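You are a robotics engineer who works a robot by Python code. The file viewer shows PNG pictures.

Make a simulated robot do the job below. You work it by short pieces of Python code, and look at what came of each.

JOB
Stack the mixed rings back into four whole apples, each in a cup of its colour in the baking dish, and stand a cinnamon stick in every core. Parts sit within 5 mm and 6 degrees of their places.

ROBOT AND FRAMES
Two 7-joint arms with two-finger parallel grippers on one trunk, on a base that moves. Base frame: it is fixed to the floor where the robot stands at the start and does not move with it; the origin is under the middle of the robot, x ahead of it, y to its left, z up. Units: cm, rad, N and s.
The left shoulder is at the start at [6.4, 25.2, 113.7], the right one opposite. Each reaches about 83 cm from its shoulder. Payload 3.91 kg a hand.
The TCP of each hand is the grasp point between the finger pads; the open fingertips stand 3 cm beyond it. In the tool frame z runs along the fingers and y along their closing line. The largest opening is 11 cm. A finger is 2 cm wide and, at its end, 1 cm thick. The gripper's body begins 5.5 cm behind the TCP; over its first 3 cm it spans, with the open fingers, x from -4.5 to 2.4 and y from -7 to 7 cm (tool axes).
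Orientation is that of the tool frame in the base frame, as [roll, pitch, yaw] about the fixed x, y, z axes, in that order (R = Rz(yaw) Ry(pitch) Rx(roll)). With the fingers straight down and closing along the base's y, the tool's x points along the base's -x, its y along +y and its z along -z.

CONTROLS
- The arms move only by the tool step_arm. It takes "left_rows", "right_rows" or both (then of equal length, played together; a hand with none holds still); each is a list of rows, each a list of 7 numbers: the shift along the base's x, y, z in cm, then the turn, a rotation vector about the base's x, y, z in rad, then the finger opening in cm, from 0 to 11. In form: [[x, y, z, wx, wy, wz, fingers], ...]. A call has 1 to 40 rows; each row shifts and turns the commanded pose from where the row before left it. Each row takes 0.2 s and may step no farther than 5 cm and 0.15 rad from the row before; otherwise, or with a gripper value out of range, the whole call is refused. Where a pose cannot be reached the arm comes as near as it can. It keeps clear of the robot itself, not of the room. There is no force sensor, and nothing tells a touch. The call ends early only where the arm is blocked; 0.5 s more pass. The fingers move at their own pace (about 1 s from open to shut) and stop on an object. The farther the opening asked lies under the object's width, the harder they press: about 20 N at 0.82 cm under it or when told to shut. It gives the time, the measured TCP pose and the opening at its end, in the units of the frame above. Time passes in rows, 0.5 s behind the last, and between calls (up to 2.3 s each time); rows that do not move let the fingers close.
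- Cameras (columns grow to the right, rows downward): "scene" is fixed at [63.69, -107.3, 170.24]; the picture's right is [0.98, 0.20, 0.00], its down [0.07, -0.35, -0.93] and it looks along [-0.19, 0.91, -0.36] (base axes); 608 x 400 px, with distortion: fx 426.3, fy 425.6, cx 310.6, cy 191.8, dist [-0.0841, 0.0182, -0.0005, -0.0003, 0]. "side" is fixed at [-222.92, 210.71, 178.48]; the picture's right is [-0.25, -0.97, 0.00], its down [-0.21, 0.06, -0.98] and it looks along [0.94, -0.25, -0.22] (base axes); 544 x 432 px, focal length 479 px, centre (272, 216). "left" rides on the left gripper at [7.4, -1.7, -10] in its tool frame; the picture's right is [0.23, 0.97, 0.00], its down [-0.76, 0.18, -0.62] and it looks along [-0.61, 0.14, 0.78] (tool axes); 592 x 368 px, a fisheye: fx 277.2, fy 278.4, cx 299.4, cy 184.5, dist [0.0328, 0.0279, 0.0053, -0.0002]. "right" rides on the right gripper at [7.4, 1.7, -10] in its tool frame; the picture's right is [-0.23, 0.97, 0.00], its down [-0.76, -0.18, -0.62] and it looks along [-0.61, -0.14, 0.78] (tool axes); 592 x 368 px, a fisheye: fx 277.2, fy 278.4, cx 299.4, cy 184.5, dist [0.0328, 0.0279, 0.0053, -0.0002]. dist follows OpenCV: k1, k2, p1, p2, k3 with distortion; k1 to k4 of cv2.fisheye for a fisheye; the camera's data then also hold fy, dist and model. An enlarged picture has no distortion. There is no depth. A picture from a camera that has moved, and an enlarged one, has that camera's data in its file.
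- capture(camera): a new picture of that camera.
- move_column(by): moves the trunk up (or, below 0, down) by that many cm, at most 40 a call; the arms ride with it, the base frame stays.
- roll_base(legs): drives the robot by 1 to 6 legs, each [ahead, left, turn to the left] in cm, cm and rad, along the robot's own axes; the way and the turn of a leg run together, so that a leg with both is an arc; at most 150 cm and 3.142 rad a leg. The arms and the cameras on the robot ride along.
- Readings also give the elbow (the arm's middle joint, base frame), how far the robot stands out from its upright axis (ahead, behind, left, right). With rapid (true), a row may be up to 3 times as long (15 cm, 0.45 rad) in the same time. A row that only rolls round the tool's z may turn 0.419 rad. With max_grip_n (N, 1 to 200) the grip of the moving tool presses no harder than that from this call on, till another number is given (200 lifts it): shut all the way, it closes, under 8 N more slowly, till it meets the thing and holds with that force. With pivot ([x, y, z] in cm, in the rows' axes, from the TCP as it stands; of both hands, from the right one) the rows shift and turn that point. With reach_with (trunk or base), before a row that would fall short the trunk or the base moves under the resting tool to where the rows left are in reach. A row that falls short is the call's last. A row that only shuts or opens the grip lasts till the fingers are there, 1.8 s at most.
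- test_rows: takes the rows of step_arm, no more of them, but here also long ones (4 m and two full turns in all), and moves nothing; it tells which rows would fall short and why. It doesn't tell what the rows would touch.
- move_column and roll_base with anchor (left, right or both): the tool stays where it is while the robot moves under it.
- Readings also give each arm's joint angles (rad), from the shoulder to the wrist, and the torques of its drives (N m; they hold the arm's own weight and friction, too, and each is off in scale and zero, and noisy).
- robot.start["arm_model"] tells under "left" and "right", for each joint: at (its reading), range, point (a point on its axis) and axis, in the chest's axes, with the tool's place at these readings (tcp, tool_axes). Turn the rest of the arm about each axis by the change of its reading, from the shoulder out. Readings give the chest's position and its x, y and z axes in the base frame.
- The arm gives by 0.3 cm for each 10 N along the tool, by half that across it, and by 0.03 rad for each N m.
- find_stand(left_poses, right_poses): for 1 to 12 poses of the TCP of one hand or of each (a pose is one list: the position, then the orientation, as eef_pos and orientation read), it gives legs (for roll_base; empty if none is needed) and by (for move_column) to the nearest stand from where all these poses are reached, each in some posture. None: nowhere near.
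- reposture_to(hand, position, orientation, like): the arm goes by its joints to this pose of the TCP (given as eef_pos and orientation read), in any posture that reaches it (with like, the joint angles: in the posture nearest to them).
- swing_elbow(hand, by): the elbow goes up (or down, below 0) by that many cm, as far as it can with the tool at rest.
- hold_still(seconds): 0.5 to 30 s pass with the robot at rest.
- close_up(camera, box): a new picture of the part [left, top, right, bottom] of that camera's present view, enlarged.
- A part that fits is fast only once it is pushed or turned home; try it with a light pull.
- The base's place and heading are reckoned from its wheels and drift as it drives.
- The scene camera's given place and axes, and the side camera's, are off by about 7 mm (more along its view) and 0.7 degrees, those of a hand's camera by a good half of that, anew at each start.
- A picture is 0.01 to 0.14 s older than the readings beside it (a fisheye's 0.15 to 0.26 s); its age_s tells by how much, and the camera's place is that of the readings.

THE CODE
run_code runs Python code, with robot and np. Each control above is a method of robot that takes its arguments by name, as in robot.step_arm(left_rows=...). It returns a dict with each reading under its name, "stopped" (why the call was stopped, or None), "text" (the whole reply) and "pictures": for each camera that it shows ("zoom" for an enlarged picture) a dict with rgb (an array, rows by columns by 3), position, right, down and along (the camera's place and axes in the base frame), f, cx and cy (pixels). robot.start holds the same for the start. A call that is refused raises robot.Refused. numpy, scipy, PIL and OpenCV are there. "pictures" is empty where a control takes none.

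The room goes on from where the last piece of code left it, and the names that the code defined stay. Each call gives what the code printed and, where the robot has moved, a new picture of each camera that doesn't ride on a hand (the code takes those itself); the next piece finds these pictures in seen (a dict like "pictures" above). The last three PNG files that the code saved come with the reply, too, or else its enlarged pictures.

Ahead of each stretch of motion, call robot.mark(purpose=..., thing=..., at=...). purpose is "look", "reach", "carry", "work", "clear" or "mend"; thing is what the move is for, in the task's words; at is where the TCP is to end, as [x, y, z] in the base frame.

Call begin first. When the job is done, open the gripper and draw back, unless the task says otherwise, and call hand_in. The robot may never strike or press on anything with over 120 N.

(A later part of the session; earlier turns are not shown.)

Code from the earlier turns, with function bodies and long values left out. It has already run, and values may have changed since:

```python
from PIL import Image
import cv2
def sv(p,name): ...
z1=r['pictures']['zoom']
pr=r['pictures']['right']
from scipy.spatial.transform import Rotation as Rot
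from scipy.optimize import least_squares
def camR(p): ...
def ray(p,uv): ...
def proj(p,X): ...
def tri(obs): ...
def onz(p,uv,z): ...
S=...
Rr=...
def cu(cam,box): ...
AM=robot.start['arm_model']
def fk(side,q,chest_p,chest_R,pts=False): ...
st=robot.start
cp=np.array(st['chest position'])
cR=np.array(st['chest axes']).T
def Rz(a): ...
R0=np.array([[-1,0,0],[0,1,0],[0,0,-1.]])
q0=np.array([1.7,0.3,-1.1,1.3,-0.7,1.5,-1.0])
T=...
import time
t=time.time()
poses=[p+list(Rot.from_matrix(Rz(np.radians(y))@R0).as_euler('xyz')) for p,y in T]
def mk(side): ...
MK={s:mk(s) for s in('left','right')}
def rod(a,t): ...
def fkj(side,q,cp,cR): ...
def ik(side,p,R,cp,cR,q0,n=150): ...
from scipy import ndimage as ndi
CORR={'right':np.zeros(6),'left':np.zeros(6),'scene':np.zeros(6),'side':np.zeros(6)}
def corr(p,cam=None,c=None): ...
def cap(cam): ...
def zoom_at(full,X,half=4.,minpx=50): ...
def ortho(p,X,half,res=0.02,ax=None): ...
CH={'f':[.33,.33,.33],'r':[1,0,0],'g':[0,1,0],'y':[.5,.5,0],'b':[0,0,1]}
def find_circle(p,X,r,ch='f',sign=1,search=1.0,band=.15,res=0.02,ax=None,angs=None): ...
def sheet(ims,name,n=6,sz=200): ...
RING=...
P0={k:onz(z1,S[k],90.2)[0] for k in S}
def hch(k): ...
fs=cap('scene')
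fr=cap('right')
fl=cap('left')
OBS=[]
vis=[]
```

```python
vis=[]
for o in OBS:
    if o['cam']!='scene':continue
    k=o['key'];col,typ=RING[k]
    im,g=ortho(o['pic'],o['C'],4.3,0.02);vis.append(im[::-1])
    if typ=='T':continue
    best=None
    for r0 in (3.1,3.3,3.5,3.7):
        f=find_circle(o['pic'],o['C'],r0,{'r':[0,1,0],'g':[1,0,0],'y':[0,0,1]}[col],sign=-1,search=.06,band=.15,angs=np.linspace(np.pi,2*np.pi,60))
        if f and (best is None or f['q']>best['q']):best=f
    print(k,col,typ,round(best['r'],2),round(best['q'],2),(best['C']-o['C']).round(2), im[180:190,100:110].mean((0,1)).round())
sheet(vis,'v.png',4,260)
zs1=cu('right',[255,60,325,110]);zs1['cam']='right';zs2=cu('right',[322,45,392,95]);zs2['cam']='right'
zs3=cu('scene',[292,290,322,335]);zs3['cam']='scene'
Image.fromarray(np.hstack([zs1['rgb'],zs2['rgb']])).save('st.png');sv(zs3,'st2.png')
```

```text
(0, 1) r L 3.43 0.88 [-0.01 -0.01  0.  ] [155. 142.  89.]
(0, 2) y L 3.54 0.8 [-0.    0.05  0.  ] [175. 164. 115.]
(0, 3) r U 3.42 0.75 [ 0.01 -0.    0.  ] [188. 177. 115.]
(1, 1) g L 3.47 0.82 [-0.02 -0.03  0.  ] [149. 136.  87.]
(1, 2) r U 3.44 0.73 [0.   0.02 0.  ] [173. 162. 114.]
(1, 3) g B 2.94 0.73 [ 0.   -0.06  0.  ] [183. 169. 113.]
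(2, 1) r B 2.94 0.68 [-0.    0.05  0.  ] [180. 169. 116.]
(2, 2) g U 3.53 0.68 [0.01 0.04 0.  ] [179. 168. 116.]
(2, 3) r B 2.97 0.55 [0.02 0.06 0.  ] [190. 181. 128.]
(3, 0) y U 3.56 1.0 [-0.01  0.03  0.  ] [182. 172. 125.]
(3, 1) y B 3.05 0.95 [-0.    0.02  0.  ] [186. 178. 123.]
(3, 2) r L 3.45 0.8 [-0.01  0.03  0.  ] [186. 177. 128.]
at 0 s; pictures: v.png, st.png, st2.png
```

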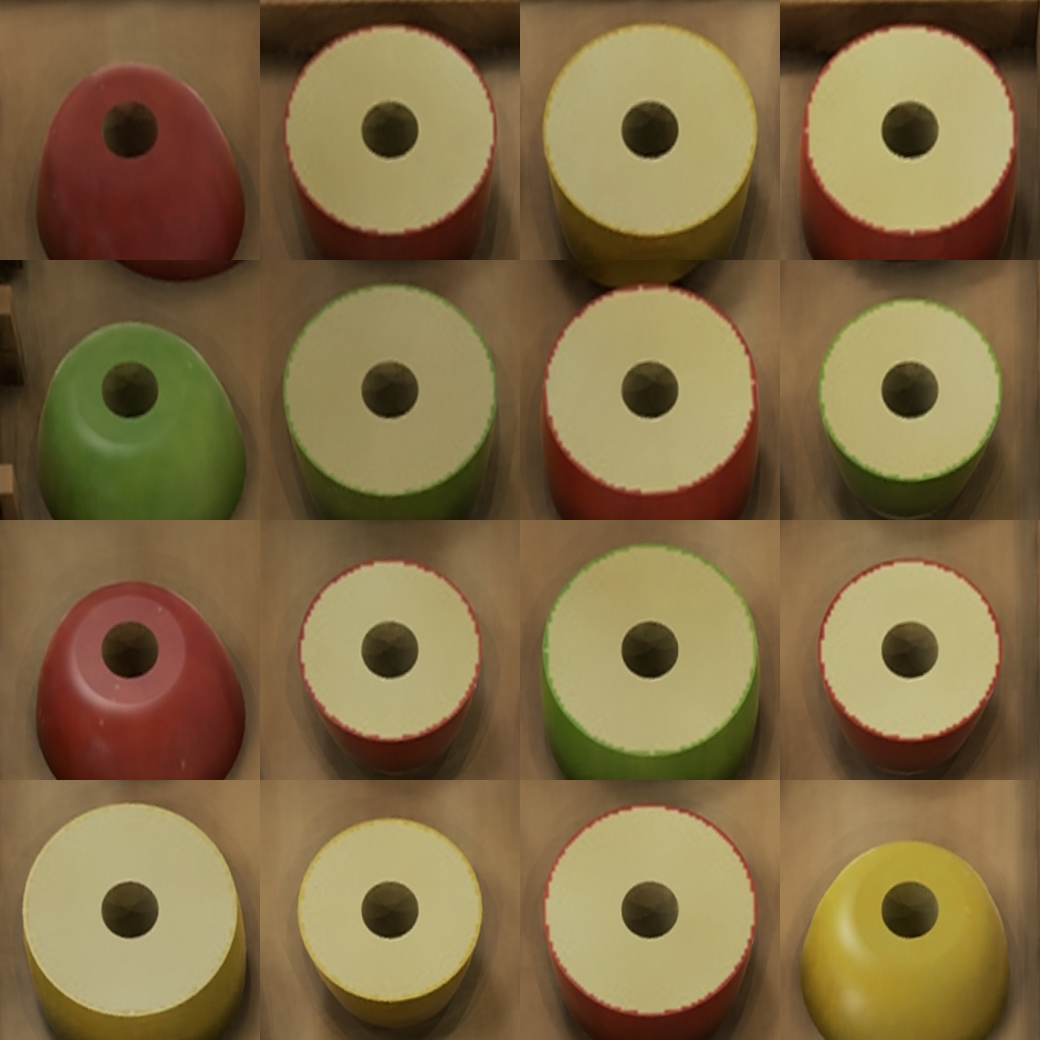

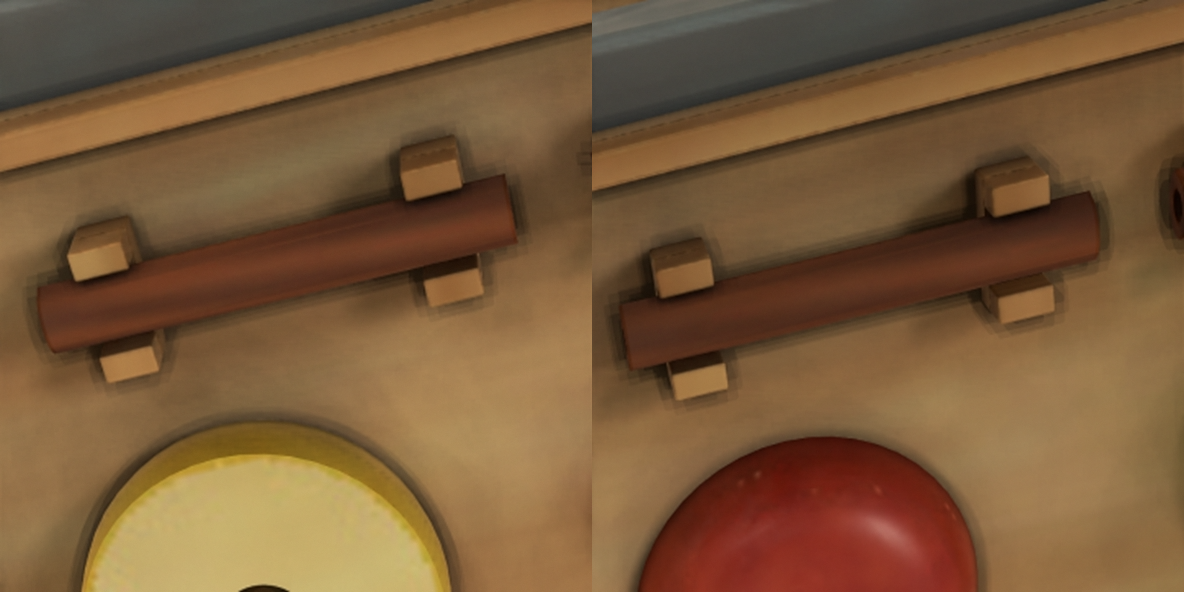

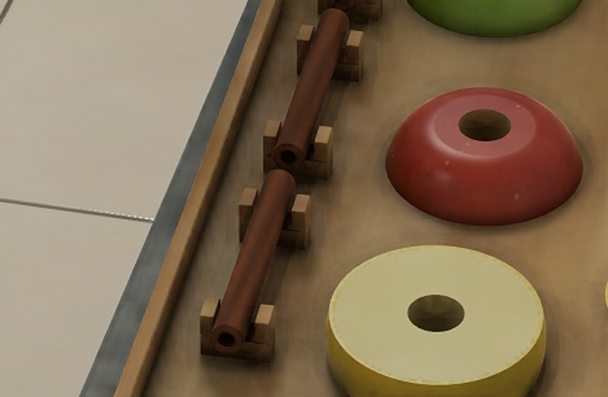

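```python
T=[([72.3,-6,91],-45),([72.3,-6,99],-45),([72.3,25.4,91],-10),([47,-8.5,91],-45),([47,23,91],-45),([47,23,100],-45),([55.5,-6,92],-15),([72.3,4.4,92],-10),([59,70,91],-50),([59,70,101],-50),([59,42,91],-50),([64,-8.5,92],-20)]
for (sx,sy,h) in [(19.5,25,20),(20,25,15)]:
    Rh=Rz(np.radians(h));b=np.array([sx,sy,0])-Rh@[6.4,-25.2,0]
    c=b+Rh@cp;cr=Rh@cR
    print(sx,sy,h,b.round(1))
    for p,y in T:
        q,e,ps=ik('right',np.array(p),Rz(np.radians(y))@R0,c,cr,q0)
        print('  ',p,y,round(e,1),q.round(2),ps[3].round(0),np.linalg.norm(ps[5]-ps[1]).round(1))
poses=[p+list(Rot.from_matrix(Rz(np.radians(y))@R0).as_euler('xyz')) for p,y in T]
print(robot.find_stand(right_poses=poses)['text'])
# the same poses as seen from the planned stand, moved into the present one
Rh=Rz(np.radians(20));b=np.array([19.5,25,0])-Rh@[6.4,-25.2,0]
poses=[list(Rh.T@(np.array(p)-b))+list(Rot.from_matrix(Rh.T@Rz(np.radians(y))@R0).as_euler('xyz')) for p,y in T]
print(robot.find_stand(right_poses=poses)['text'])
```

```text
19.5 25 20 [ 4.9 46.5  0. ]
   [72.3, -6, 91] -45 0.0 [ 1.71  1.24 -1.15  0.8  -1.72  1.57 -2.48] [ 42.   1. 110.] 61.3
   [72.3, -6, 99] -45 0.0 [ 2.02  1.25 -1.34  0.79 -1.72  1.72 -2.48] [ 42.   1. 114.] 61.4
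   [72.3, 25.4, 91] -10 0.0 [ 1.78  0.99 -1.29  1.39 -1.72  1.61 -2.24] [ 47.   7. 109.] 52.9
   [47, -8.5, 91] -45 0.0 [ 1.55  2.1  -1.46  1.85 -1.41  1.21 -2.28] [ 18.  -8. 121.] 43.5
   [47, 23, 91] -45 0.0 [ 1.63  1.55 -1.3   2.44 -1.68  1.49 -1.11] [ 34.  -5. 113.] 27.8
   [47, 23, 100] -45 0.0 [ 1.84  1.54 -1.15  2.43 -1.41  1.72 -1.11] [ 35.  -5. 114.] 28.1
   [55.5, -6, 92] -15 0.0 [ 1.48  1.87 -1.27  1.66 -1.43  1.33 -2.73] [ 25.  -8. 118.] 47.6
   [72.3, 4.4, 92] -10 0.0 [ 1.74  1.27 -1.22  1.17 -1.68  1.59 -2.73] [ 42.   0. 111.] 56.7
   [59, 70, 91] -50 0.0 [ 2.02 -0.06 -1.67  0.92 -1.53  1.48 -0.94] [ 49.  41. 113.] 60.0
   [59, 70, 101] -50 0.0 [ 2.18 -0.07 -1.6   0.9  -1.44  1.62 -0.95] [ 48.  41. 118.] 60.3
   [59, 42, 91] -50 0.0 [ 1.9   0.82 -1.49  1.86 -1.67  1.57 -0.89] [ 50.  12. 110.] 43.2
   [64, -8.5, 92] -20 0.0 [ 1.51  1.58 -1.13  1.23 -1.54  1.49 -2.79] [ 33.  -5. 113.] 55.7
20 25 15 [ 7.3 47.7  0. ]
   [72.3, -6, 91] -45 0.0 [ 1.74  1.18 -1.18  0.84 -1.73  1.58 -2.46] [ 42.   0. 110.] 60.9
   [72.3, -6, 99] -45 0.0 [ 2.05  1.19 -1.4   0.83 -1.69  1.71 -2.46] [ 42.   0. 114.] 61.0
   [72.3, 25.4, 91] -10 0.0 [ 1.8   0.92 -1.31  1.42 -1.72  1.62 -2.22] [ 48.   7. 109.] 52.4
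   [47, -8.5, 91] -45 0.0 [ 1.53  2.04 -1.41  1.86 -1.43  1.22 -2.28] [ 18.  -8. 120.] 43.2
   [47, 23, 91] -45 0.0 [ 1.65  1.47 -1.31  2.45 -1.69  1.52 -1.11] [ 34.  -5. 112.] 27.3
   [47, 23, 100] -45 0.0 [ 1.85  1.45 -1.16  2.44 -1.41  1.73 -1.09] [ 35.  -5. 114.] 27.6
   [55.5, -6, 92] -15 0.0 [ 1.47  1.8  -1.21  1.68 -1.47  1.37 -2.72] [ 25.  -8. 117.] 47.2
   [72.3, 4.4, 92] -10 0.0 [ 1.79  1.2  -1.28  1.2  -1.68  1.59 -2.72] [ 42.  -0. 111.] 56.3
   [59, 70, 91] -50 0.0 [ 2.03 -0.14 -1.68  0.95 -1.52  1.47 -0.92] [ 49.  41. 113.] 59.7
   [59, 70, 101] -50 0.0 [ 2.19 -0.15 -1.61  0.93 -1.42  1.61 -0.93] [ 49.  41. 118.] 59.9
   [59, 42, 91] -50 0.0 [ 1.91  0.74 -1.52  1.88 -1.67  1.57 -0.87] [ 51.  12. 110.] 42.7
   [64, -8.5, 92] -20 0.0 [ 1.58  1.51 -1.15  1.25 -1.59  1.52 -2.79] [ 33.  -6. 112.] 55.3
legs: [[0.0, 30.0, 0.0], [0.0, 0.0, 1.047]]
by: -20.0
legs: None
by: None
at 0 s; pictures: scene, side
```

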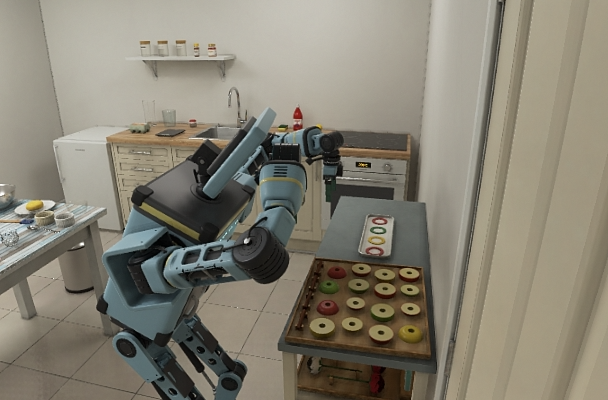

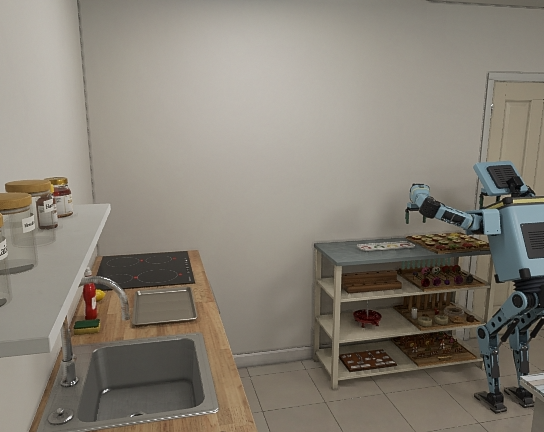

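```python
def Rof(o): return Rot.from_euler('xyz',o).as_matrix()
def chk(sx,sy,h,T):
    Rh=Rz(np.radians(h));b=np.array([sx,sy,0])-Rh@[6.4,-25.2,0]
    pc=np.array(st['right_eef_pos']);Rc=Rof(st['right_orientation'])
    for p,y in T:
        pp=Rh.T@(np.array(p)-b);RR=Rh.T@Rz(np.radians(y))@R0
        row=list(pp-pc)+list(Rot.from_matrix(RR@Rc.T).as_rotvec())+[9]
        print(p,y,'|',robot.test_rows(right_rows=[row])['text'][:230],'|',robot.find_stand(right_poses=[list(pp)+list(Rot.from_matrix(RR).as_euler('xyz'))])['text'].replace('\n',' '))
chk(19.5,25,20,T)
```

```text
[72.3, -6, 91] -45 | every row is in reach | legs: [[0.0, -15.0, 0.0]] by: 0.0
[72.3, -6, 99] -45 | every row is in reach | legs: [[0.0, -15.0, 0.0]] by: 0.0
[72.3, 25.4, 91] -10 | every row is in reach | legs: [] by: -10.0
[47, -8.5, 91] -45 | every row is in reach | legs: [] by: 0.0
[47, 23, 91] -45 | every row is in reach | legs: [] by: 0.0
[47, 23, 100] -45 | every row is in reach | legs: [] by: 0.0
[55.5, -6, 92] -15 | every row is in reach | legs: [] by: 0.0
[72.3, 4.4, 92] -10 | every row is in reach | legs: [[7.5, 0.0, 0.0]] by: 0.0
[59, 70, 91] -50 | every row is in reach | legs: [[7.5, 7.5, 0.0]] by: 0.0
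[59, 70, 101] -50 | every row is in reach | legs: [[7.5, 7.5, 0.0]] by: 0.0
[59, 42, 91] -50 | every row is in reach | legs: [] by: 0.0
[64, -8.5, 92] -20 | every row is in reach | legs: [[0.0, -7.5, 0.0]] by: 0.0
at 0 s; pictures: scene, side
```

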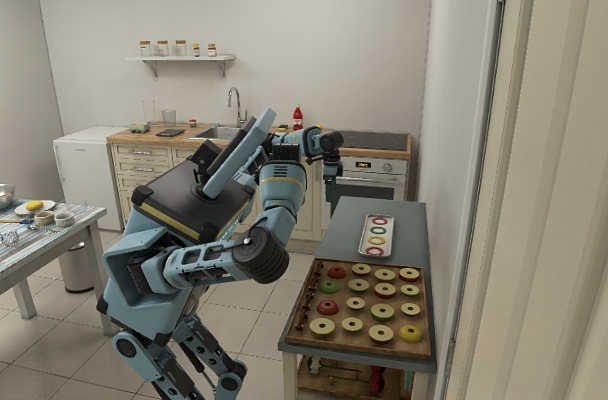

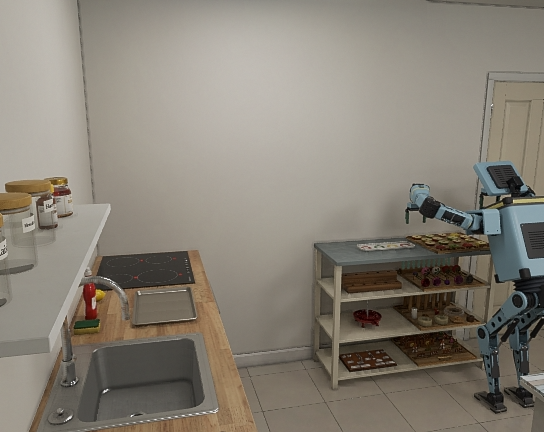

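```python
CUP0={0:[58.8,42.1,88.2],1:[58.9,51.35,88.2],2:[59,60.6,88.2],3:[59.1,69.8,88.2]}
vis=[]
for full in (fs,fl):
  for i in CUP0:
    if full is fl and i==3: continue
    z=zoom_at(full,CUP0[i],4.5,minpx=60)
    im,g=ortho(z,CUP0[i],4.5);vis.append(im[::-1])
    OBS.append(dict(stand=0,cam=full['cam'],key=('cup',i),pic=z))
sheet(vis,'v.png',4,280)
for k in [(0,0),(0,1),(1,0),(1,1),(1,2),(2,1),(2,2),(2,0),(0,3),(1,3)]:
    z=zoom_at(fl,P0[k],4,minpx=50)
    o=find_circle(z,P0[k],0.95,hch(k),search=1.5) if z else None
    if o: 
        print(k,o['C'].round(2),round(o['r'],3),round(o['q'],2))
        if o['q']>.8: OBS.append(dict(stand=0,cam='left',key=k,pic=z,**o))
h=np.radians(20);b=np.array([20,25,0])-Rz(h)@[6.4,-25.2,0]
th=h-0.003;d=Rz(-0.003)@(b-[0.01,0.18,0])
V=np.array([[np.sin(th)/th,-(1-np.cos(th))/th],[(1-np.cos(th))/th,np.sin(th)/th]])
leg=list(np.linalg.solve(V,d[:2]))+[th];print(b,leg)
robot.mark(purpose='reach',thing='apple rings and baking dish',at=list(b+Rz(h)@[36.3,-3.7,119.9]))
r=robot.roll_base(legs=[[float(v) for v in leg]]);print(r['text']);last=r
```

```text
(0, 0) [47.79 22.97 90.2 ] 0.928 0.99
(0, 1) [56.12 25.44 90.2 ] 0.94 1.0
(1, 0) [46.52 13.28 90.2 ] 0.938 1.0
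(1, 1) [56.24 15.   90.2 ] 0.94 1.0
(1, 2) [65.   14.21 90.2 ] 0.94 1.0
(2, 1) [56.35  4.55 90.2 ] 0.94 1.0
(2, 2) [64.73  2.26 90.2 ] 0.939 1.0
(2, 0) [48.03  2.1  90.2 ] 0.931 0.99
(0, 3) [70.87 23.64 90.2 ] 1.248 0.17
(1, 3) [72.93 15.18 90.2 ] 0.942 0.51
[ 5.36705962 46.49132513  0.        ] [np.float64(13.451576142918364), np.float64(44.88110644503945), np.float64(0.3460658503988659)]
time: 4.9
left_eef_pos: [27.73, 103.79, 111.74]
left_orientation: [3.141, 0.001, -2.794]
left_finger_gap: 10.99
left_joint angles: [0.216, 1.895, 0.529, 1.827, 1.946, -1.733, 0.414]
left_joint torques: [8.78, 11.42, 7.39, -2.72, -0.05, 0.13, 0.01]
left_elbow: [-2.4, 102.74, 124.75]
right_eef_pos: [40.8, 55.08, 119.76]
right_orientation: [3.14, 0.001, -2.796]
right_finger_gap: 10.97
right_joint angles: [2.337, 0.255, -1.1, 1.792, -1.129, 2.011, -1.433]
right_joint torques: [15.62, 1.51, 7.65, -2.35, -0.09, -0.07, 0.13]
right_elbow: [51.04, 29.57, 124.66]
trunk travel left (down, up): [-40.0, 11.4]
robot x, y, heading: [5.22, 45.75, 0.346]
stands out: [45.5, 29.1, 63.6, 37.6]
chest position: [9.74, 47.7, 114.63]
chest axes: [[0.8396, 0.3027, -0.451], [-0.3393, 0.9407, -0.0002], [0.4241, 0.1532, 0.8925]]
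at 5 s; pictures: scene, side, v.png
```

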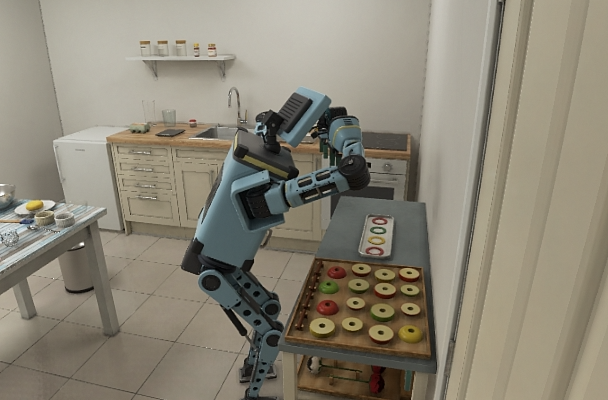

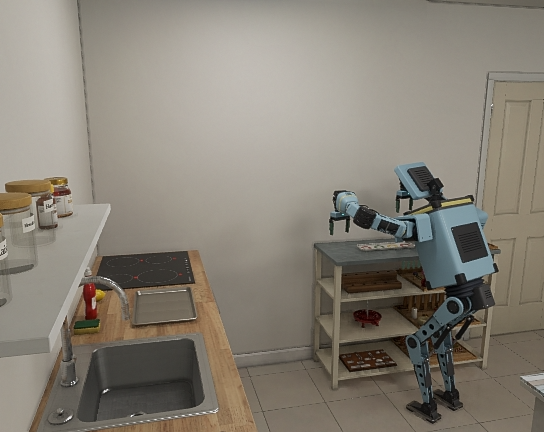

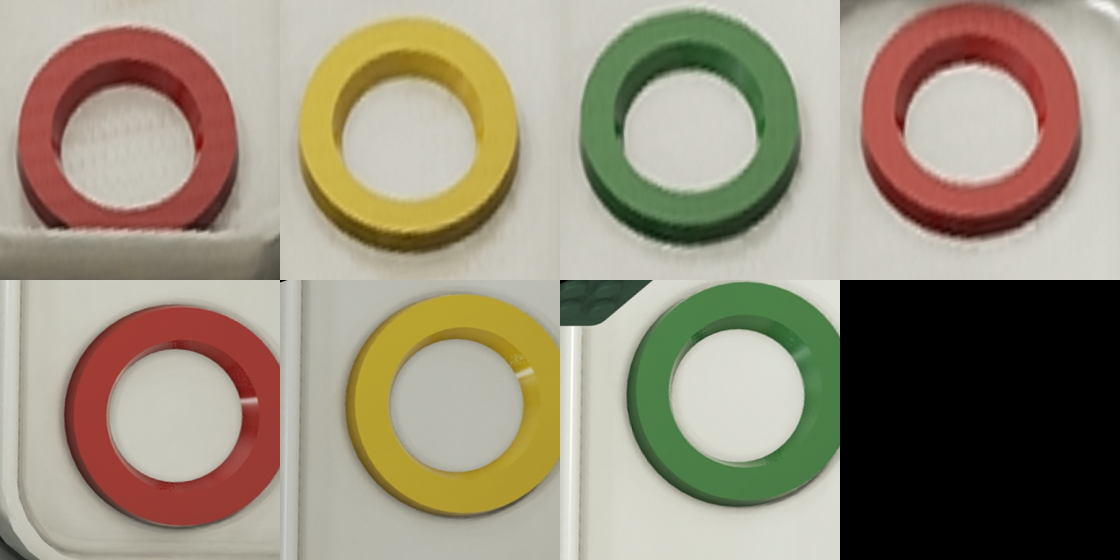

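```python
fr=cap('right');fl=cap('left');F1=(fr,fl)
Image.fromarray(np.hstack([fr['rgb'],fl['rgb']])).save('v.png')
vis=[]
for full in (fr,fl):
  for i in CUP0:
    z=zoom_at(full,np.array(CUP0[i])+[.5,0,0],5,minpx=60)
    if z is None: continue
    im,g=ortho(z,np.array(CUP0[i])+[.5,0,0],5);vis.append(im[::-1])
    OBS.append(dict(stand=1,cam=full['cam'],key=('cup',i),pic=z))
sheet(vis,'v2.png',4,280)
```

```text
at 5 s; pictures: v.png, v2.png
```

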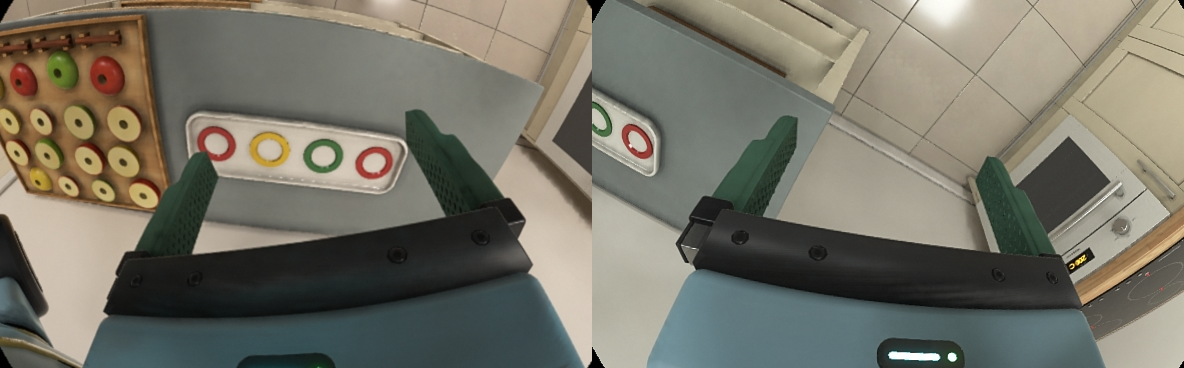

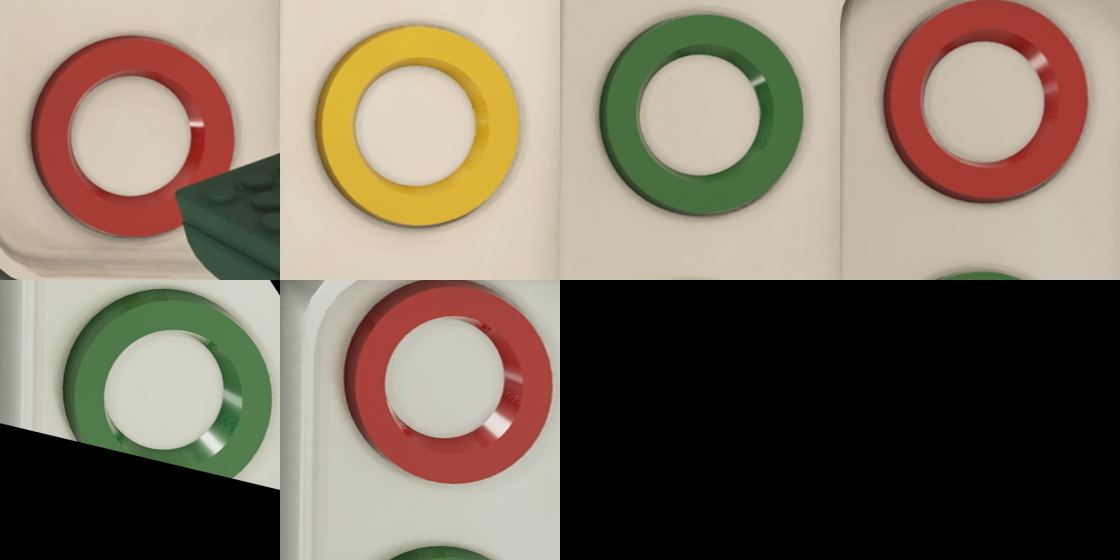

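```python
CUPCH={0:[-.5,.5,.5],1:[-.5,-.3,1],2:[1,-.6,.4],3:[-.5,.5,.5]}
def cup_feats(z,i,C,search=1.5,zf=None,hc=.45):
    """C: cup centre on the dish floor"""
    C=np.array(C,float);out=[]
    v=C-z['position'];a0=np.arctan2(v[1],v[0])
    o=find_circle(z,C,2.15,CUPCH[i],sign=-1,search=search,band=.2)
    if o is None: return [],None
    C=o['C'];vis=o['vis']
    a=find_circle(z,C,2.15,CUPCH[i],sign=-1,search=.12,band=.1,angs=a0+np.linspace(-1.2,1.2,40))
    b=find_circle(z,C+[0,0,hc],3.5,CUPCH[i],sign=1,search=.2,band=.12,angs=a0+np.linspace(-1.4,1.4,40))
    c=find_circle(z,C,3.5,CUPCH[i],sign=1,search=.2,band=.12,angs=a0+np.pi+np.linspace(-1.3,1.3,40))
    for nm,f in(('ib',a),('ot',b),('ob',c)):
        if f and f['q']>.55: out.append((nm,f))
    return out,o
FE=[]  # features
def addfe(cam,stand,pose,key,kind,pic,f):
    e=f['euv'];e=e[np.linspace(0,len(e)-1,min(16,len(e))).astype(int)]
    d=ray(pic,e)@camR(pic).T   # rays in camera axes
    FE.append(dict(cam=cam,stand=stand,pose=pose,key=key,kind=kind,d=d,pos=np.array(pic['position']),R=camR(pic)))
for o in OBS:
    if o['key'][0]=='cup':
        if o['cam']=='scene': continue
        i=o['key'][1];fe,o0=cup_feats(o['pic'],i,np.array(CUP0[i])+[.5,.5,0])
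        print(o['cam'],o['stand'],i,o0['C'].round(2),round(o0['r'],2),[(n,f['C'].round(2),round(f['r'],2),round(f['q'],2)) for n,f in fe])
        for n,f in fe: addfe(o['cam'],o['stand'],(o['cam'],o['stand']),o['key'],n,o['pic'],f)
    else: addfe(o['cam'],o['stand'],(o['cam'],o['stand']),o['key'],'hole',o['pic'],o)
for k in S:
    if k[0]==3 and k[1]==0: continue
    z=zoom_at(fr,P0[k]+[.5,.5,0],4,minpx=50)
    o=find_circle(z,P0[k]+[.5,.5,0],0.95,hch(k),search=1.5) if z else None
    if o: 
        print(k,o['C'].round(2),round(o['r'],3),round(o['q'],2))
        if o['q']>.8: addfe('right',1,('right',1),k,'hole',z,o)
```

```text
left 0 0 [59.95 42.24 88.2 ] 2.14 [('ib', array([59.95, 42.24, 88.2 ]), np.float64(2.14), np.float64(1.0)), ('ot', array([59.82, 42.25, 88.65]), np.float64(3.48), np.float64(1.0)), ('ob', array([59.95, 42.24, 88.2 ]), np.float64(3.59), np.float64(0.98))]
left 0 1 [60.08 51.81 88.2 ] 2.14 [('ib', array([60.08, 51.81, 88.2 ]), np.float64(2.14), np.float64(1.0)), ('ot', array([59.96, 51.78, 88.65]), np.float64(3.47), np.float64(1.0)), ('ob', array([60.09, 51.82, 88.2 ]), np.float64(3.59), np.float64(0.95))]
left 0 2 [60.2  61.37 88.2 ] 2.15 [('ib', array([60.22, 61.38, 88.2 ]), np.float64(2.14), np.float64(1.0)), ('ot', array([60.09, 61.3 , 88.65]), np.float64(3.48), np.float64(0.98)), ('ob', array([60.24, 61.39, 88.2 ]), np.float64(3.6), np.float64(0.98))]
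right 1 0 [58.98 42.24 88.2 ] 2.15 [('ib', array([58.97, 42.25, 88.2 ]), np.float64(2.15), np.float64(0.95)), ('ot', array([58.87, 42.29, 88.65]), np.float64(3.5), np.float64(0.75)), ('ob', array([59.  , 42.22, 88.2 ]), np.float64(3.61), np.float64(1.0))]
right 1 1 [59.23 51.86 88.2 ] 2.16 [('ib', array([59.23, 51.86, 88.2 ]), np.float64(2.16), np.float64(1.0)), ('ot', array([59.12, 51.87, 88.65]), np.float64(3.5), np.float64(1.0)), ('ob', array([59.26, 51.85, 88.2 ]), np.float64(3.61), np.float64(0.92))]
right 1 2 [59.49 61.49 88.2 ] 2.15 [('ib', array([59.49, 61.5 , 88.2 ]), np.float64(2.16), np.float64(0.98)), ('ot', array([59.37, 61.46, 88.65]), np.float64(3.51), np.float64(0.9)), ('ob', array([59.52, 61.49, 88.2 ]), np.float64(3.63), np.float64(1.0))]
right 1 3 [59.74 71.16 88.2 ] 2.16 [('ib', array([59.74, 71.16, 88.2 ]), np.float64(2.16), np.float64(0.92)), ('ot', array([59.64, 71.1 , 88.65]), np.float64(3.51), np.float64(1.0)), ('ob', array([59.78, 71.16, 88.2 ]), np.float64(3.64), np.float64(1.0))]
left 1 2 [60.35 61.68 88.2 ] 2.14 [('ib', array([60.35, 61.68, 88.2 ]), np.float64(2.14), np.float64(0.9)), ('ob', array([60.33, 61.7 , 88.2 ]), np.float64(3.6), np.float64(1.0))]
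left 1 3 [60.48 71.29 88.2 ] 2.14 [('ib', array([60.47, 71.29, 88.2 ]), np.float64(2.14), np.float64(0.88)), ('ot', array([60.3 , 71.42, 88.65]), np.float64(3.47), np.float64(1.0)), ('ob', array([60.46, 71.31, 88.2 ]), np.float64(3.59), np.float64(1.0))]
(0, 0) [46.63 23.01 90.2 ] 0.93 0.97
(0, 1) [54.98 25.44 90.2 ] 0.935 1.0
(0, 2) [63.32 23.13 90.2 ] 0.935 1.0
(0, 3) [71.63 25.57 90.2 ] 0.932 1.0
(1, 0) [45.24 13.34 90.2 ] 0.934 1.0
(1, 1) [54.98 15.04 90.2 ] 0.933 1.0
(1, 2) [63.71 14.24 90.2 ] 0.932 1.0
(1, 3) [71.6  15.19 90.2 ] 0.93 1.0
(2, 0) [46.65  2.21 90.2 ] 0.925 0.82
(2, 1) [54.98  4.66 90.2 ] 0.93 1.0
(2, 2) [63.28  2.38 90.2 ] 0.927 1.0
(2, 3) [71.57  4.84 90.2 ] 0.926 1.0
(3, 1) [54.97 -5.69 90.2 ] 0.929 1.0
(3, 2) [63.26 -7.94 90.2 ] 0.925 1.0
(3, 3) [71.53 -5.48 90.2 ] 0.922 1.0
at 5 s; pictures: 129_zoom.png, 130_zoom.png, 131_zoom.png
```

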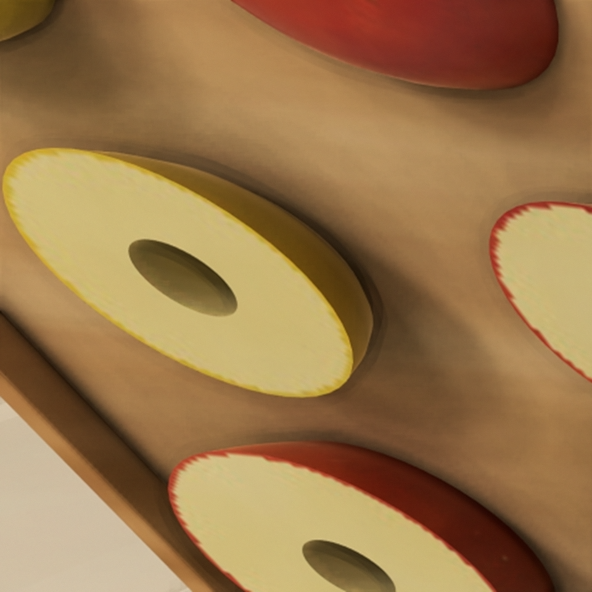

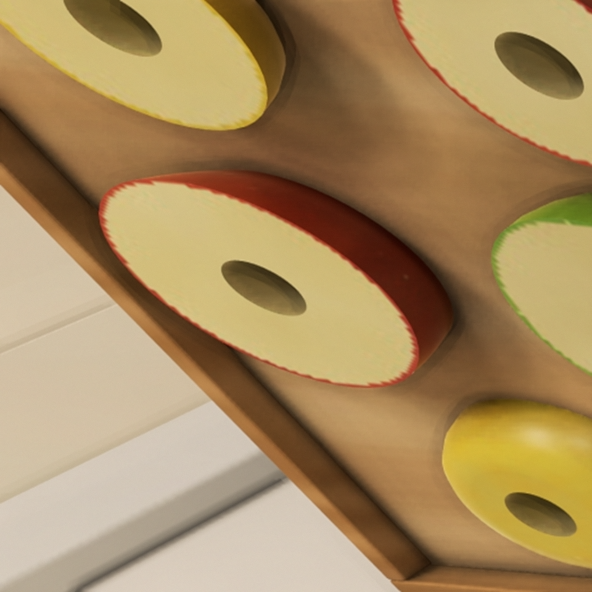

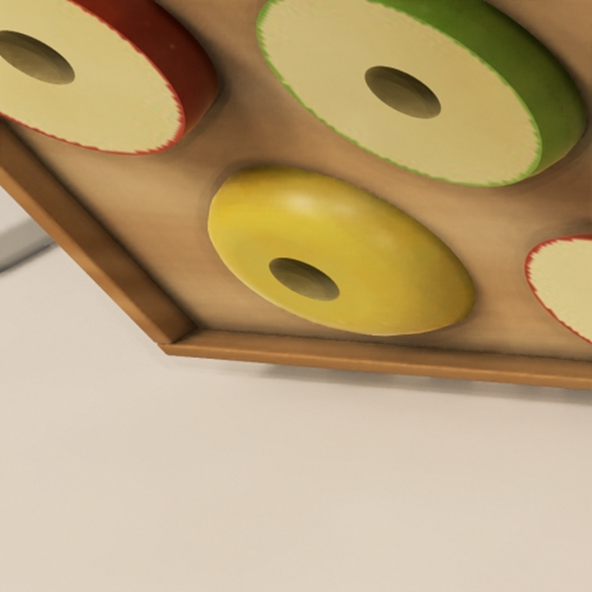

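```python
from scipy.sparse import lil_matrix
PAR={}
def ensure(k,v,sig=None):
    if k not in PAR: PAR[k]=dict(v=np.atleast_1d(np.array(v,float)).copy(),v0=np.atleast_1d(np.array(v,float)).copy(),sig=None if sig is None else np.atleast_1d(np.array(sig,float)))
for c in('right','left'): ensure(('cam',c),np.zeros(6),[.3]*3+[.006]*3)
ensure(('cam','scene'),np.zeros(6),[1.5]*3+[.02]*3)
ensure(('stand',0),np.zeros(3),[1,1,.02])
ensure('zr',90.2,2);ensure('rh',.95,.05);ensure('zf',88.2,2);ensure('hc',.5,.3);ensure('rib',2.15,.3);ensure('rot',3.5,.3);ensure('rob',3.6,.3)
for k in S: ensure(k,P0[k][:2],[5,5])
for i in CUP0: ensure(('cup',i),CUP0[i][:2],[5,5])
def deps(f):
    k=[('cam',f['cam'])]
    if f['cam']!='scene':
        ensure(('pose',f['pose']),np.zeros(6),[.08]*3+[.001]*3);k.append(('pose',f['pose']))
        if f['stand']!=1:
            ensure(('stand',f['stand']),np.zeros(3),[1,1,.02]);k.append(('stand',f['stand']))
    k.append(f['key'])
    k+={'hole':['zr','rh'],'ib':['zf','rib'],'ot':['zf','hc','rot'],'ob':['zf','rob'],'free':['rh']}[f['kind']]
    return k
def campose(f,g):
    c=g(('cam',f['cam']));R=f['R'];pos=f['pos']+c[:3]@R;R=cv2.Rodrigues(c[3:])[0]@R
    if f['cam']!='scene':
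        n=g(('pose',f['pose']));pos=pos+n[:3];R=R@cv2.Rodrigues(n[3:])[0].T
        if f['stand']!=1:
            s=g(('stand',f['stand']));cs,sn=np.cos(s[2]),np.sin(s[2]);Q=np.array([[cs,-sn,0],[sn,cs,0],[0,0,1]]);pos=Q@(pos-[50,30,0])+[50+s[0],30+s[1],0];R=R@Q.T
    return pos,R
def resid(f,g):
    pos,R=campose(f,g);d=f['d']@R;kd=f['kind'];C=g(f['key'])
    if kd=='hole': z=g('zr')[0];r=g('rh')[0]
    elif kd=='free': z=C[2];r=g('rh')[0]
    elif kd=='ot': z=g('zf')[0]+g('hc')[0];r=g('rot')[0]
    else: z=g('zf')[0];r=g('rib' if kd=='ib' else 'rob')[0]
    t=(z-pos[2])/d[:,2];P=pos[:2]+d[:,:2]*t[:,None]
    sig=0.012+0.0004*t.mean()
    return (np.linalg.norm(P-C[:2],axis=1)-r)/sig*0.6
def bundle(n=6,verbose=True):
    global COV,IDX
    D=[deps(f) for f in FE];keys=list(PAR);IDX={};o=0
    for k in keys: IDX[k]=np.arange(o,o+len(PAR[k]['v']));o+=len(PAR[k]['v'])
    for it in range(n):
        H=np.zeros((o,o));b=np.zeros(o);g=lambda k:PAR[k]['v'];rr=[]
        for f,dk in zip(FE,D):
            r=resid(f,g);J=[];ii=[]
            for k in dk:
                v=PAR[k]['v']
                for j in range(len(v)):
                    v[j]+=1e-5;J.append((resid(f,g)-r)/1e-5);v[j]-=1e-5;ii.append(IDX[k][j])
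            J=np.array(J).T;w=1/(1+(r/(2 if it>1 else 50))**2)
            H[np.ix_(ii,ii)]+=J.T@(J*w[:,None]);b[ii]-=J.T@(w*r);rr.append(np.sqrt(np.mean(r**2)))
        for k in keys:
            p=PAR[k];H[IDX[k],IDX[k]]+=1/p['sig']**2;b[IDX[k]]-=(p['v']-p['v0'])/p['sig']**2
        dx=np.linalg.solve(H,b)
        for k in keys: PAR[k]['v']+=dx[IDX[k]]
    COV=np.linalg.inv(H)
    for c in('right','left','scene'): CORR[c]=PAR[('cam',c)]['v'].copy()
    if verbose: print('rms',np.mean(rr).round(2),'max',np.max(rr).round(2),FE[int(np.argmax(rr))]['key'])
def show(*ks):
    for k in ks: print(k,PAR[k]['v'].round(4 if k[0] in('cam','pose','stand') else 2),'+-',np.sqrt(np.diag(COV)[IDX[k]]).round(4 if k[0] in('cam','pose','stand') else 2))
bundle(8);show(*PAR)
```

```text
rms 0.39 max 2.51 (0, 0)
('cam', 'right') [0.005  0.0292 0.2511 0.0054 0.0035 0.0061] +- [0.2294 0.2182 0.2156 0.0013 0.0023 0.0027]
('cam', 'left') [ 0.0819 -0.0422 -0.302  -0.0005  0.0033 -0.0053] +- [0.2554 0.2251 0.2243 0.0015 0.0023 0.0027]
('cam', 'scene') [-0.052   0.8702  0.1404 -0.0068 -0.0069 -0.0021] +- [0.6688 0.3349 1.0143 0.0013 0.0034 0.0018]
('stand', 0) [-0.3288 -0.0128  0.0006] +- [0.2131 0.3088 0.0016]
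zr [90.22] +- [0.29]
rh [0.94] +- [0.01]
zf [88.29] +- [0.3]
hc [0.29] +- [0.02]
rib [2.15] +- [0.02]
rot [3.5] +- [0.02]
rob [3.61] +- [0.02]
(0, 0) [47.19 22.78] +- [0.29 0.34]
(0, 1) [55.58 25.22] +- [0.3  0.33]
(0, 2) [63.99 22.86] +- [0.33 0.35]
(0, 3) [72.38 25.31] +- [0.35 0.35]
(1, 0) [45.84 13.04] +- [0.3  0.38]
(1, 1) [55.63 14.71] +- [0.32 0.37]
(1, 2) [64.45 13.88] +- [0.35 0.39]
(1, 3) [72.43 14.8 ] +- [0.37 0.39]
(2, 0) [47.29  1.77] +- [0.33 0.43]
(2, 1) [55.69  4.21] +- [0.34 0.42]
(2, 2) [64.1   1.86] +- [0.37 0.44]
(2, 3) [72.49  4.3 ] +- [0.39 0.44]
(3, 0) [47.37 -8.73] +- [0.36 0.47]
(3, 1) [55.74 -6.29] +- [0.36 0.47]
(3, 2) [64.16 -8.65] +- [0.39 0.48]
(3, 3) [72.54 -6.2 ] +- [0.41 0.48]
('cup', 0) [59.47 42.1 ] +- [0.29 0.29]
('cup', 1) [59.67 51.72] +- [0.29 0.26]
('cup', 2) [59.86 61.33] +- [0.28 0.25]
('cup', 3) [60.06 70.95] +- [0.28 0.24]
('pose', ('right', 0)) [-0.0122 -0.0066 -0.0342 -0.0002  0.0002  0.0001] +- [0.0719 0.0761 0.0688 0.0009 0.0008 0.0009]
('pose', ('left', 0)) [ 0.0101  0.0066  0.0332 -0.0001 -0.0002 -0.    ] +- [0.0718 0.076  0.0691 0.0009 0.0009 0.0009]
('pose', ('right', 1)) [ 0.0219  0.0122  0.0216  0.0001 -0.0003 -0.    ] +- [0.0724 0.0757 0.068  0.0009 0.0008 0.001 ]
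('pose', ('left', 1)) [-0.0237 -0.0132 -0.0183  0.0001  0.0003 -0.0002] +- [0.0726 0.076  0.0702 0.0009 0.0009 0.0009]
at 5 s; pictures: none, as the robot has not moved
```

```python
pT=np.array(last['right_eef_pos']);RT=Rof(last['right_orientation'])
print((fr['position']-pT)@RT, (camR(fr)@RT).round(4))
fa=cu('right',[165,140,235,210]);fa['cam']='right';fb=cu('right',[390,100,460,170]);fb['cam']='right'
FING=[(fa,pT,RT,10.97,-1),(fb,pT,RT,10.97,1)]
ims=[]
for z,s in((fa,-1),(fb,1)):
    im=(np.clip(z['rgb']/255.*1.8,0,1)**.8*255).astype(np.uint8).copy()
    pts=np.array([[1,s*5.485,-1],[1,s*5.485,3],[-1,s*5.485,3],[-1,s*5.485,-1]])
    uv=proj(corr(z),pT+pts@RT.T);print(uv.round(1))
    for u in uv: cv2.circle(im,tuple(int(v) for v in u),3,(255,0,0),-1)
    ims.append(im)
Image.fromarray(np.hstack(ims)).save('v.png')
```

```text
[  7.37243577   1.62186763 -10.0848072 ] [[-0.2274  0.9738  0.0017]
 [-0.7618 -0.1768 -0.6232]
 [-0.6066 -0.143   0.7821]]
[[131.1 428.7]
 [333.5  71.3]
 [447.  287.5]
 [290.9 663.3]]
[[331.  384.4]
 [112.8 104.1]
 [108.1 342.7]
 [301.5 658.4]]
at 5 s; pictures: v.png
```

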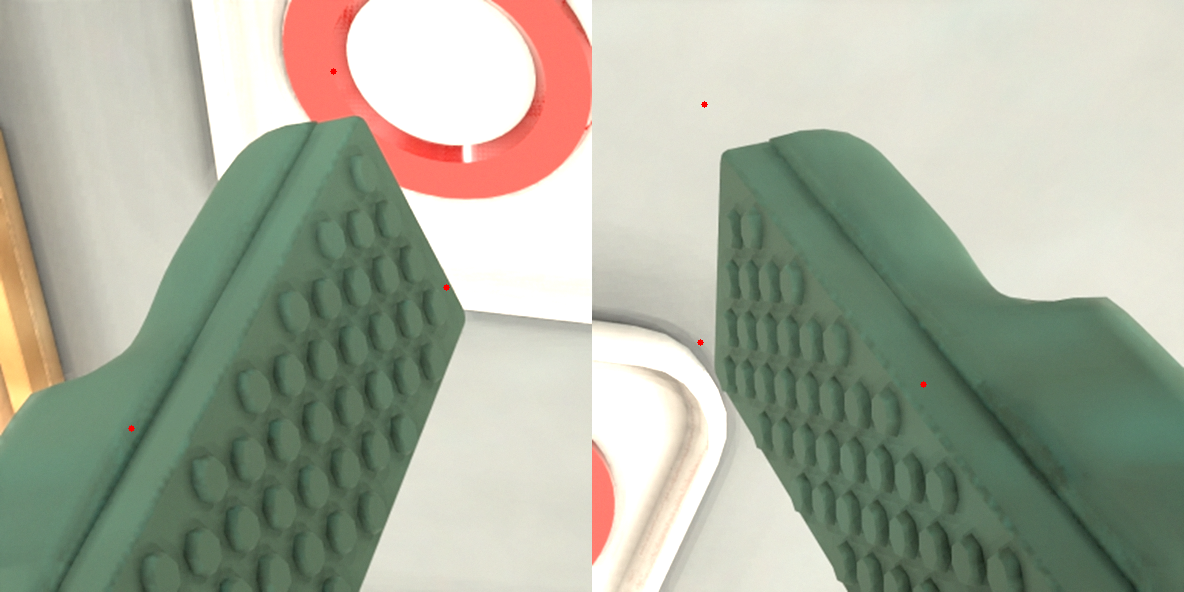

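```python
r=robot.capture(camera='right');print({k:v for k,v in r.items() if k not in('pictures',)})
p=r['pictures']['right'];print(p['position'],fr['position'])
CAMP=np.array([7.4,1.7,-10.])
CAMR=camR(robot.start['pictures']['right'] if 'right' in robot.start['pictures'] else pr)@Rof(st['right_orientation']);print(CAMR.round(4))
print((pr['position']-st['right_eef_pos'])@Rof(st['right_orientation']))
def toolpic(z,c=None):
    q=dict(z);q['position']=CAMP.copy();q['right'],q['down'],q['along']=CAMR
    return corr(q,'right',c)
for c in (CORR['right'],np.r_[0,0,0,CORR['right'][3:]],np.zeros(6)):
  for z,s,pts in((fa,-1,[(358,114),(467,317),(323,592)]),(fb,1,[(130,150),(123,363),(248,592)])):
    q=toolpic(z,c);d=ray(q,pts);t=(s*5.5-q['position'][1])/d[:,1];print((q['position']+d*t[:,None]).round(2).tolist())
```

```text
{'stopped': None, 'text': 'taken', 'taken': ''}
[ 33.31  54.09 129.84] [ 33.31  54.09 129.84]
[[-2.286e-01  9.735e-01  8.000e-04]
 [-7.619e-01 -1.784e-01 -6.226e-01]
 [-6.060e-01 -1.430e-01  7.825e-01]]
[ 7.19905689  1.61019735 -9.99625152]
[[0.56, -5.5, 3.3], [-1.42, -5.5, 3.33], [-1.09, -5.5, -0.12]]
[[0.96, 5.5, 2.45], [-0.8, 5.5, 2.5], [-1.0, 5.5, -0.17]]
[[0.71, -5.5, 3.19], [-1.29, -5.5, 3.22], [-0.95, -5.5, -0.25]]
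[[1.2, 5.5, 2.16], [-0.55, 5.5, 2.2], [-0.74, 5.5, -0.44]]
[[0.7, -5.5, 3.42], [-1.31, -5.5, 3.46], [-0.96, -5.5, -0.09]]
[[1.35, 5.5, 1.92], [-0.37, 5.5, 1.97], [-0.61, 5.5, -0.57]]
at 5 s; pictures: none, as the robot has not moved
```

```python
CAMR=camR(dict(right=[-0.228,0.9736,0],down=[-0.762,-0.1784,-0.6226],along=[-0.6062,-0.142,0.7826]))
CAMP=np.array([7.35,1.7,-10.03])
ensure('fing',[1.0,5.51],[.05,.05])
FP=[(fa,(358,114),(1,-1)),(fa,(467,317),(-1,-1)),(fb,(130,150),(1,1)),(fb,(123,363),(-1,1))]
FD=np.array([ray(z,[uv])[0]@camR(z).T for z,uv,s in FP]);FS=np.array([s for z,uv,s in FP])
_deps,_resid=deps,resid
def deps(f):
    return [('cam','right'),'fing'] if f['kind']=='fing' else _deps(f)
def resid(f,g):
    if f['kind']!='fing': return _resid(f,g)
    c=g(('cam','right'));pos=CAMP+c[:3]@CAMR;R=cv2.Rodrigues(c[3:])[0]@CAMR;d=FD@R
    P=pos[:2]+d[:,:2]*((3-pos[2])/d[:,2])[:,None]
    return ((P-FS*g('fing'))/0.05).ravel()
FE.append(dict(kind='fing',key='fing'))
bundle(5);show(('cam','right'),'fing','zr','zf',(1,3),(2,1),('cup',2));print(resid(FE[-1],lambda k:PAR[k]['v']).round(1))
def ringC(k): return np.r_[PAR[k]['v'],PAR['zr']['v']]
# thickness from the domes' lower rims
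for o in OBS:
    if o['key'] in[(3,3),(2,0),(1,0),(0,0)] and o['cam']=='scene':
        z=corr(o['pic']);C=ringC(o['key']);C=onz(z,o['uv'],C[2])[0]
        v=C-z['position'];a0=np.arctan2(v[1],v[0]);col=RING[o['key']][0]
        f=find_circle(z,C-[0,0,1.9],3.55,{'r':[-.5,1,0],'g':[1,-1,0],'y':[-.3,-.3,1]}[col],1,search=.5,band=.15,angs=a0+np.pi+np.linspace(-1.5,1.5,50))
        dd=(f['C']-C)[:2]@v[:2]/np.linalg.norm(v[:2]);print(o['key'],round(f['r'],2),round(f['q'],2),'thick',1.9+dd*v[2]/np.linalg.norm(v[:2]))
z=corr(dict(z1,cam='scene'));im,g=ortho(z,[57,8,89.5],26,0.05);im=im.copy()
for v in range(-25,26,5):
    j=int((v+26)/.05);cv2.line(im,(j,0),(j,12),(0,255,255));cv2.line(im,(0,j),(12,j),(0,255,255))
Image.fromarray(im[::-1]).save('v.png')
```

```text
rms 0.1 max 0.44 fing
('cam', 'right') [-0.2264 -0.1643  0.1119  0.0052  0.0045  0.0048] +- [0.037  0.0327 0.1221 0.0012 0.002  0.0021]
fing [0.95 5.5 ] +- [0.02 0.04]
zr [90.14] +- [0.22]
zf [88.2] +- [0.24]
(1, 3) [72.22 14.43] +- [0.25 0.23]
(2, 1) [55.43  3.84] +- [0.21 0.26]
('cup', 2) [59.71 61.06] +- [0.17 0.1 ]
[ 0.1 -0.1 -0.3  0.2 -0.9  0.2  0.8 -0.1]
(0, 0) 3.55 1.0 thick 1.6654335785374437
(1, 0) 3.55 1.0 thick 1.666355970619462
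(2, 0) 3.56 1.0 thick 1.6657418715812253
(3, 3) 3.55 1.0 thick 1.660569198281313
at 5 s; pictures: v.png
```

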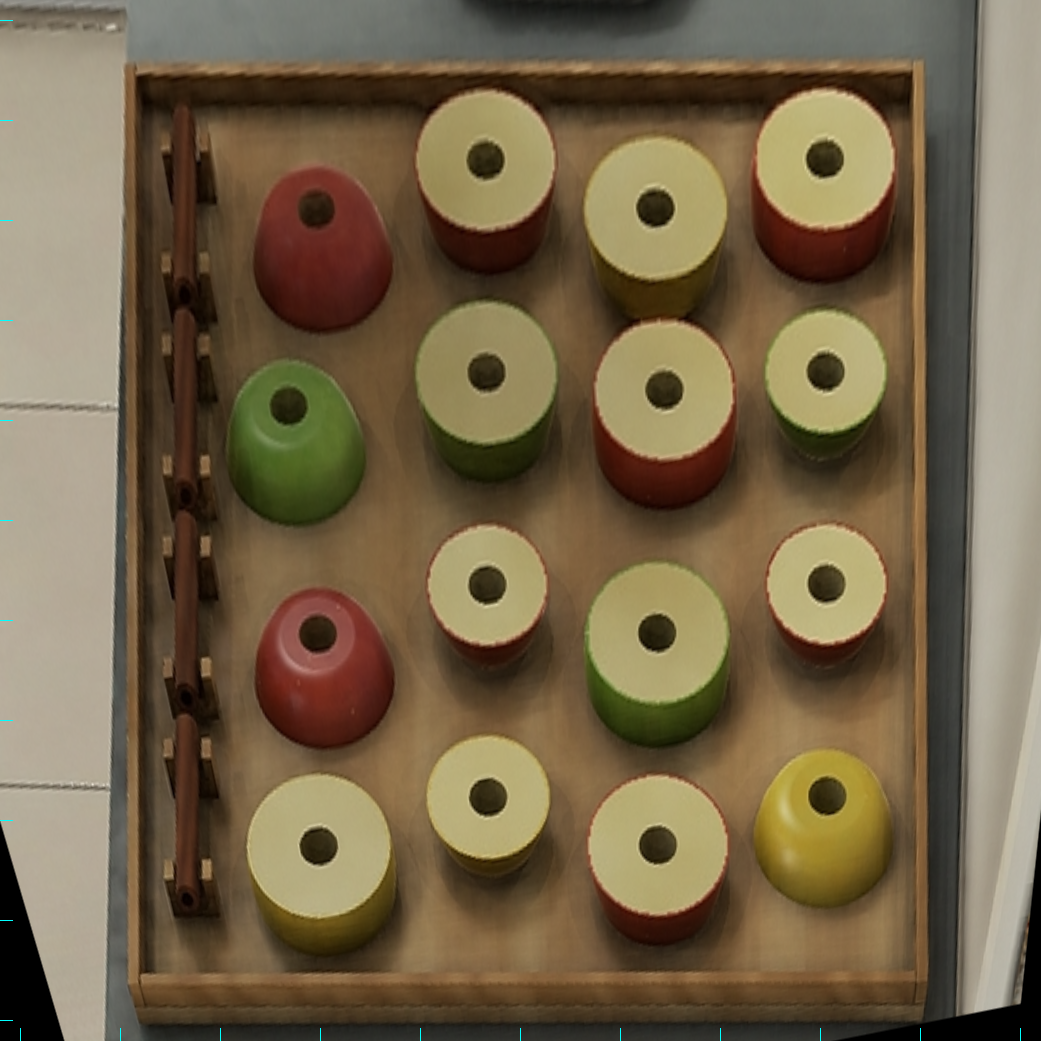

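```python
s3=cu('side',[225,300,345,395]);s3['cam']='side';sv(s3,'s3.png')
s4=cu('scene',[400,280,520,400]);s4['cam']='scene';sv(s4,'s4.png')
s5=cu('right',[100,170,460,260]);sv(s5,'s5.png')
```

```text
at 5 s; pictures: s3.png, s4.png, s5.png
```

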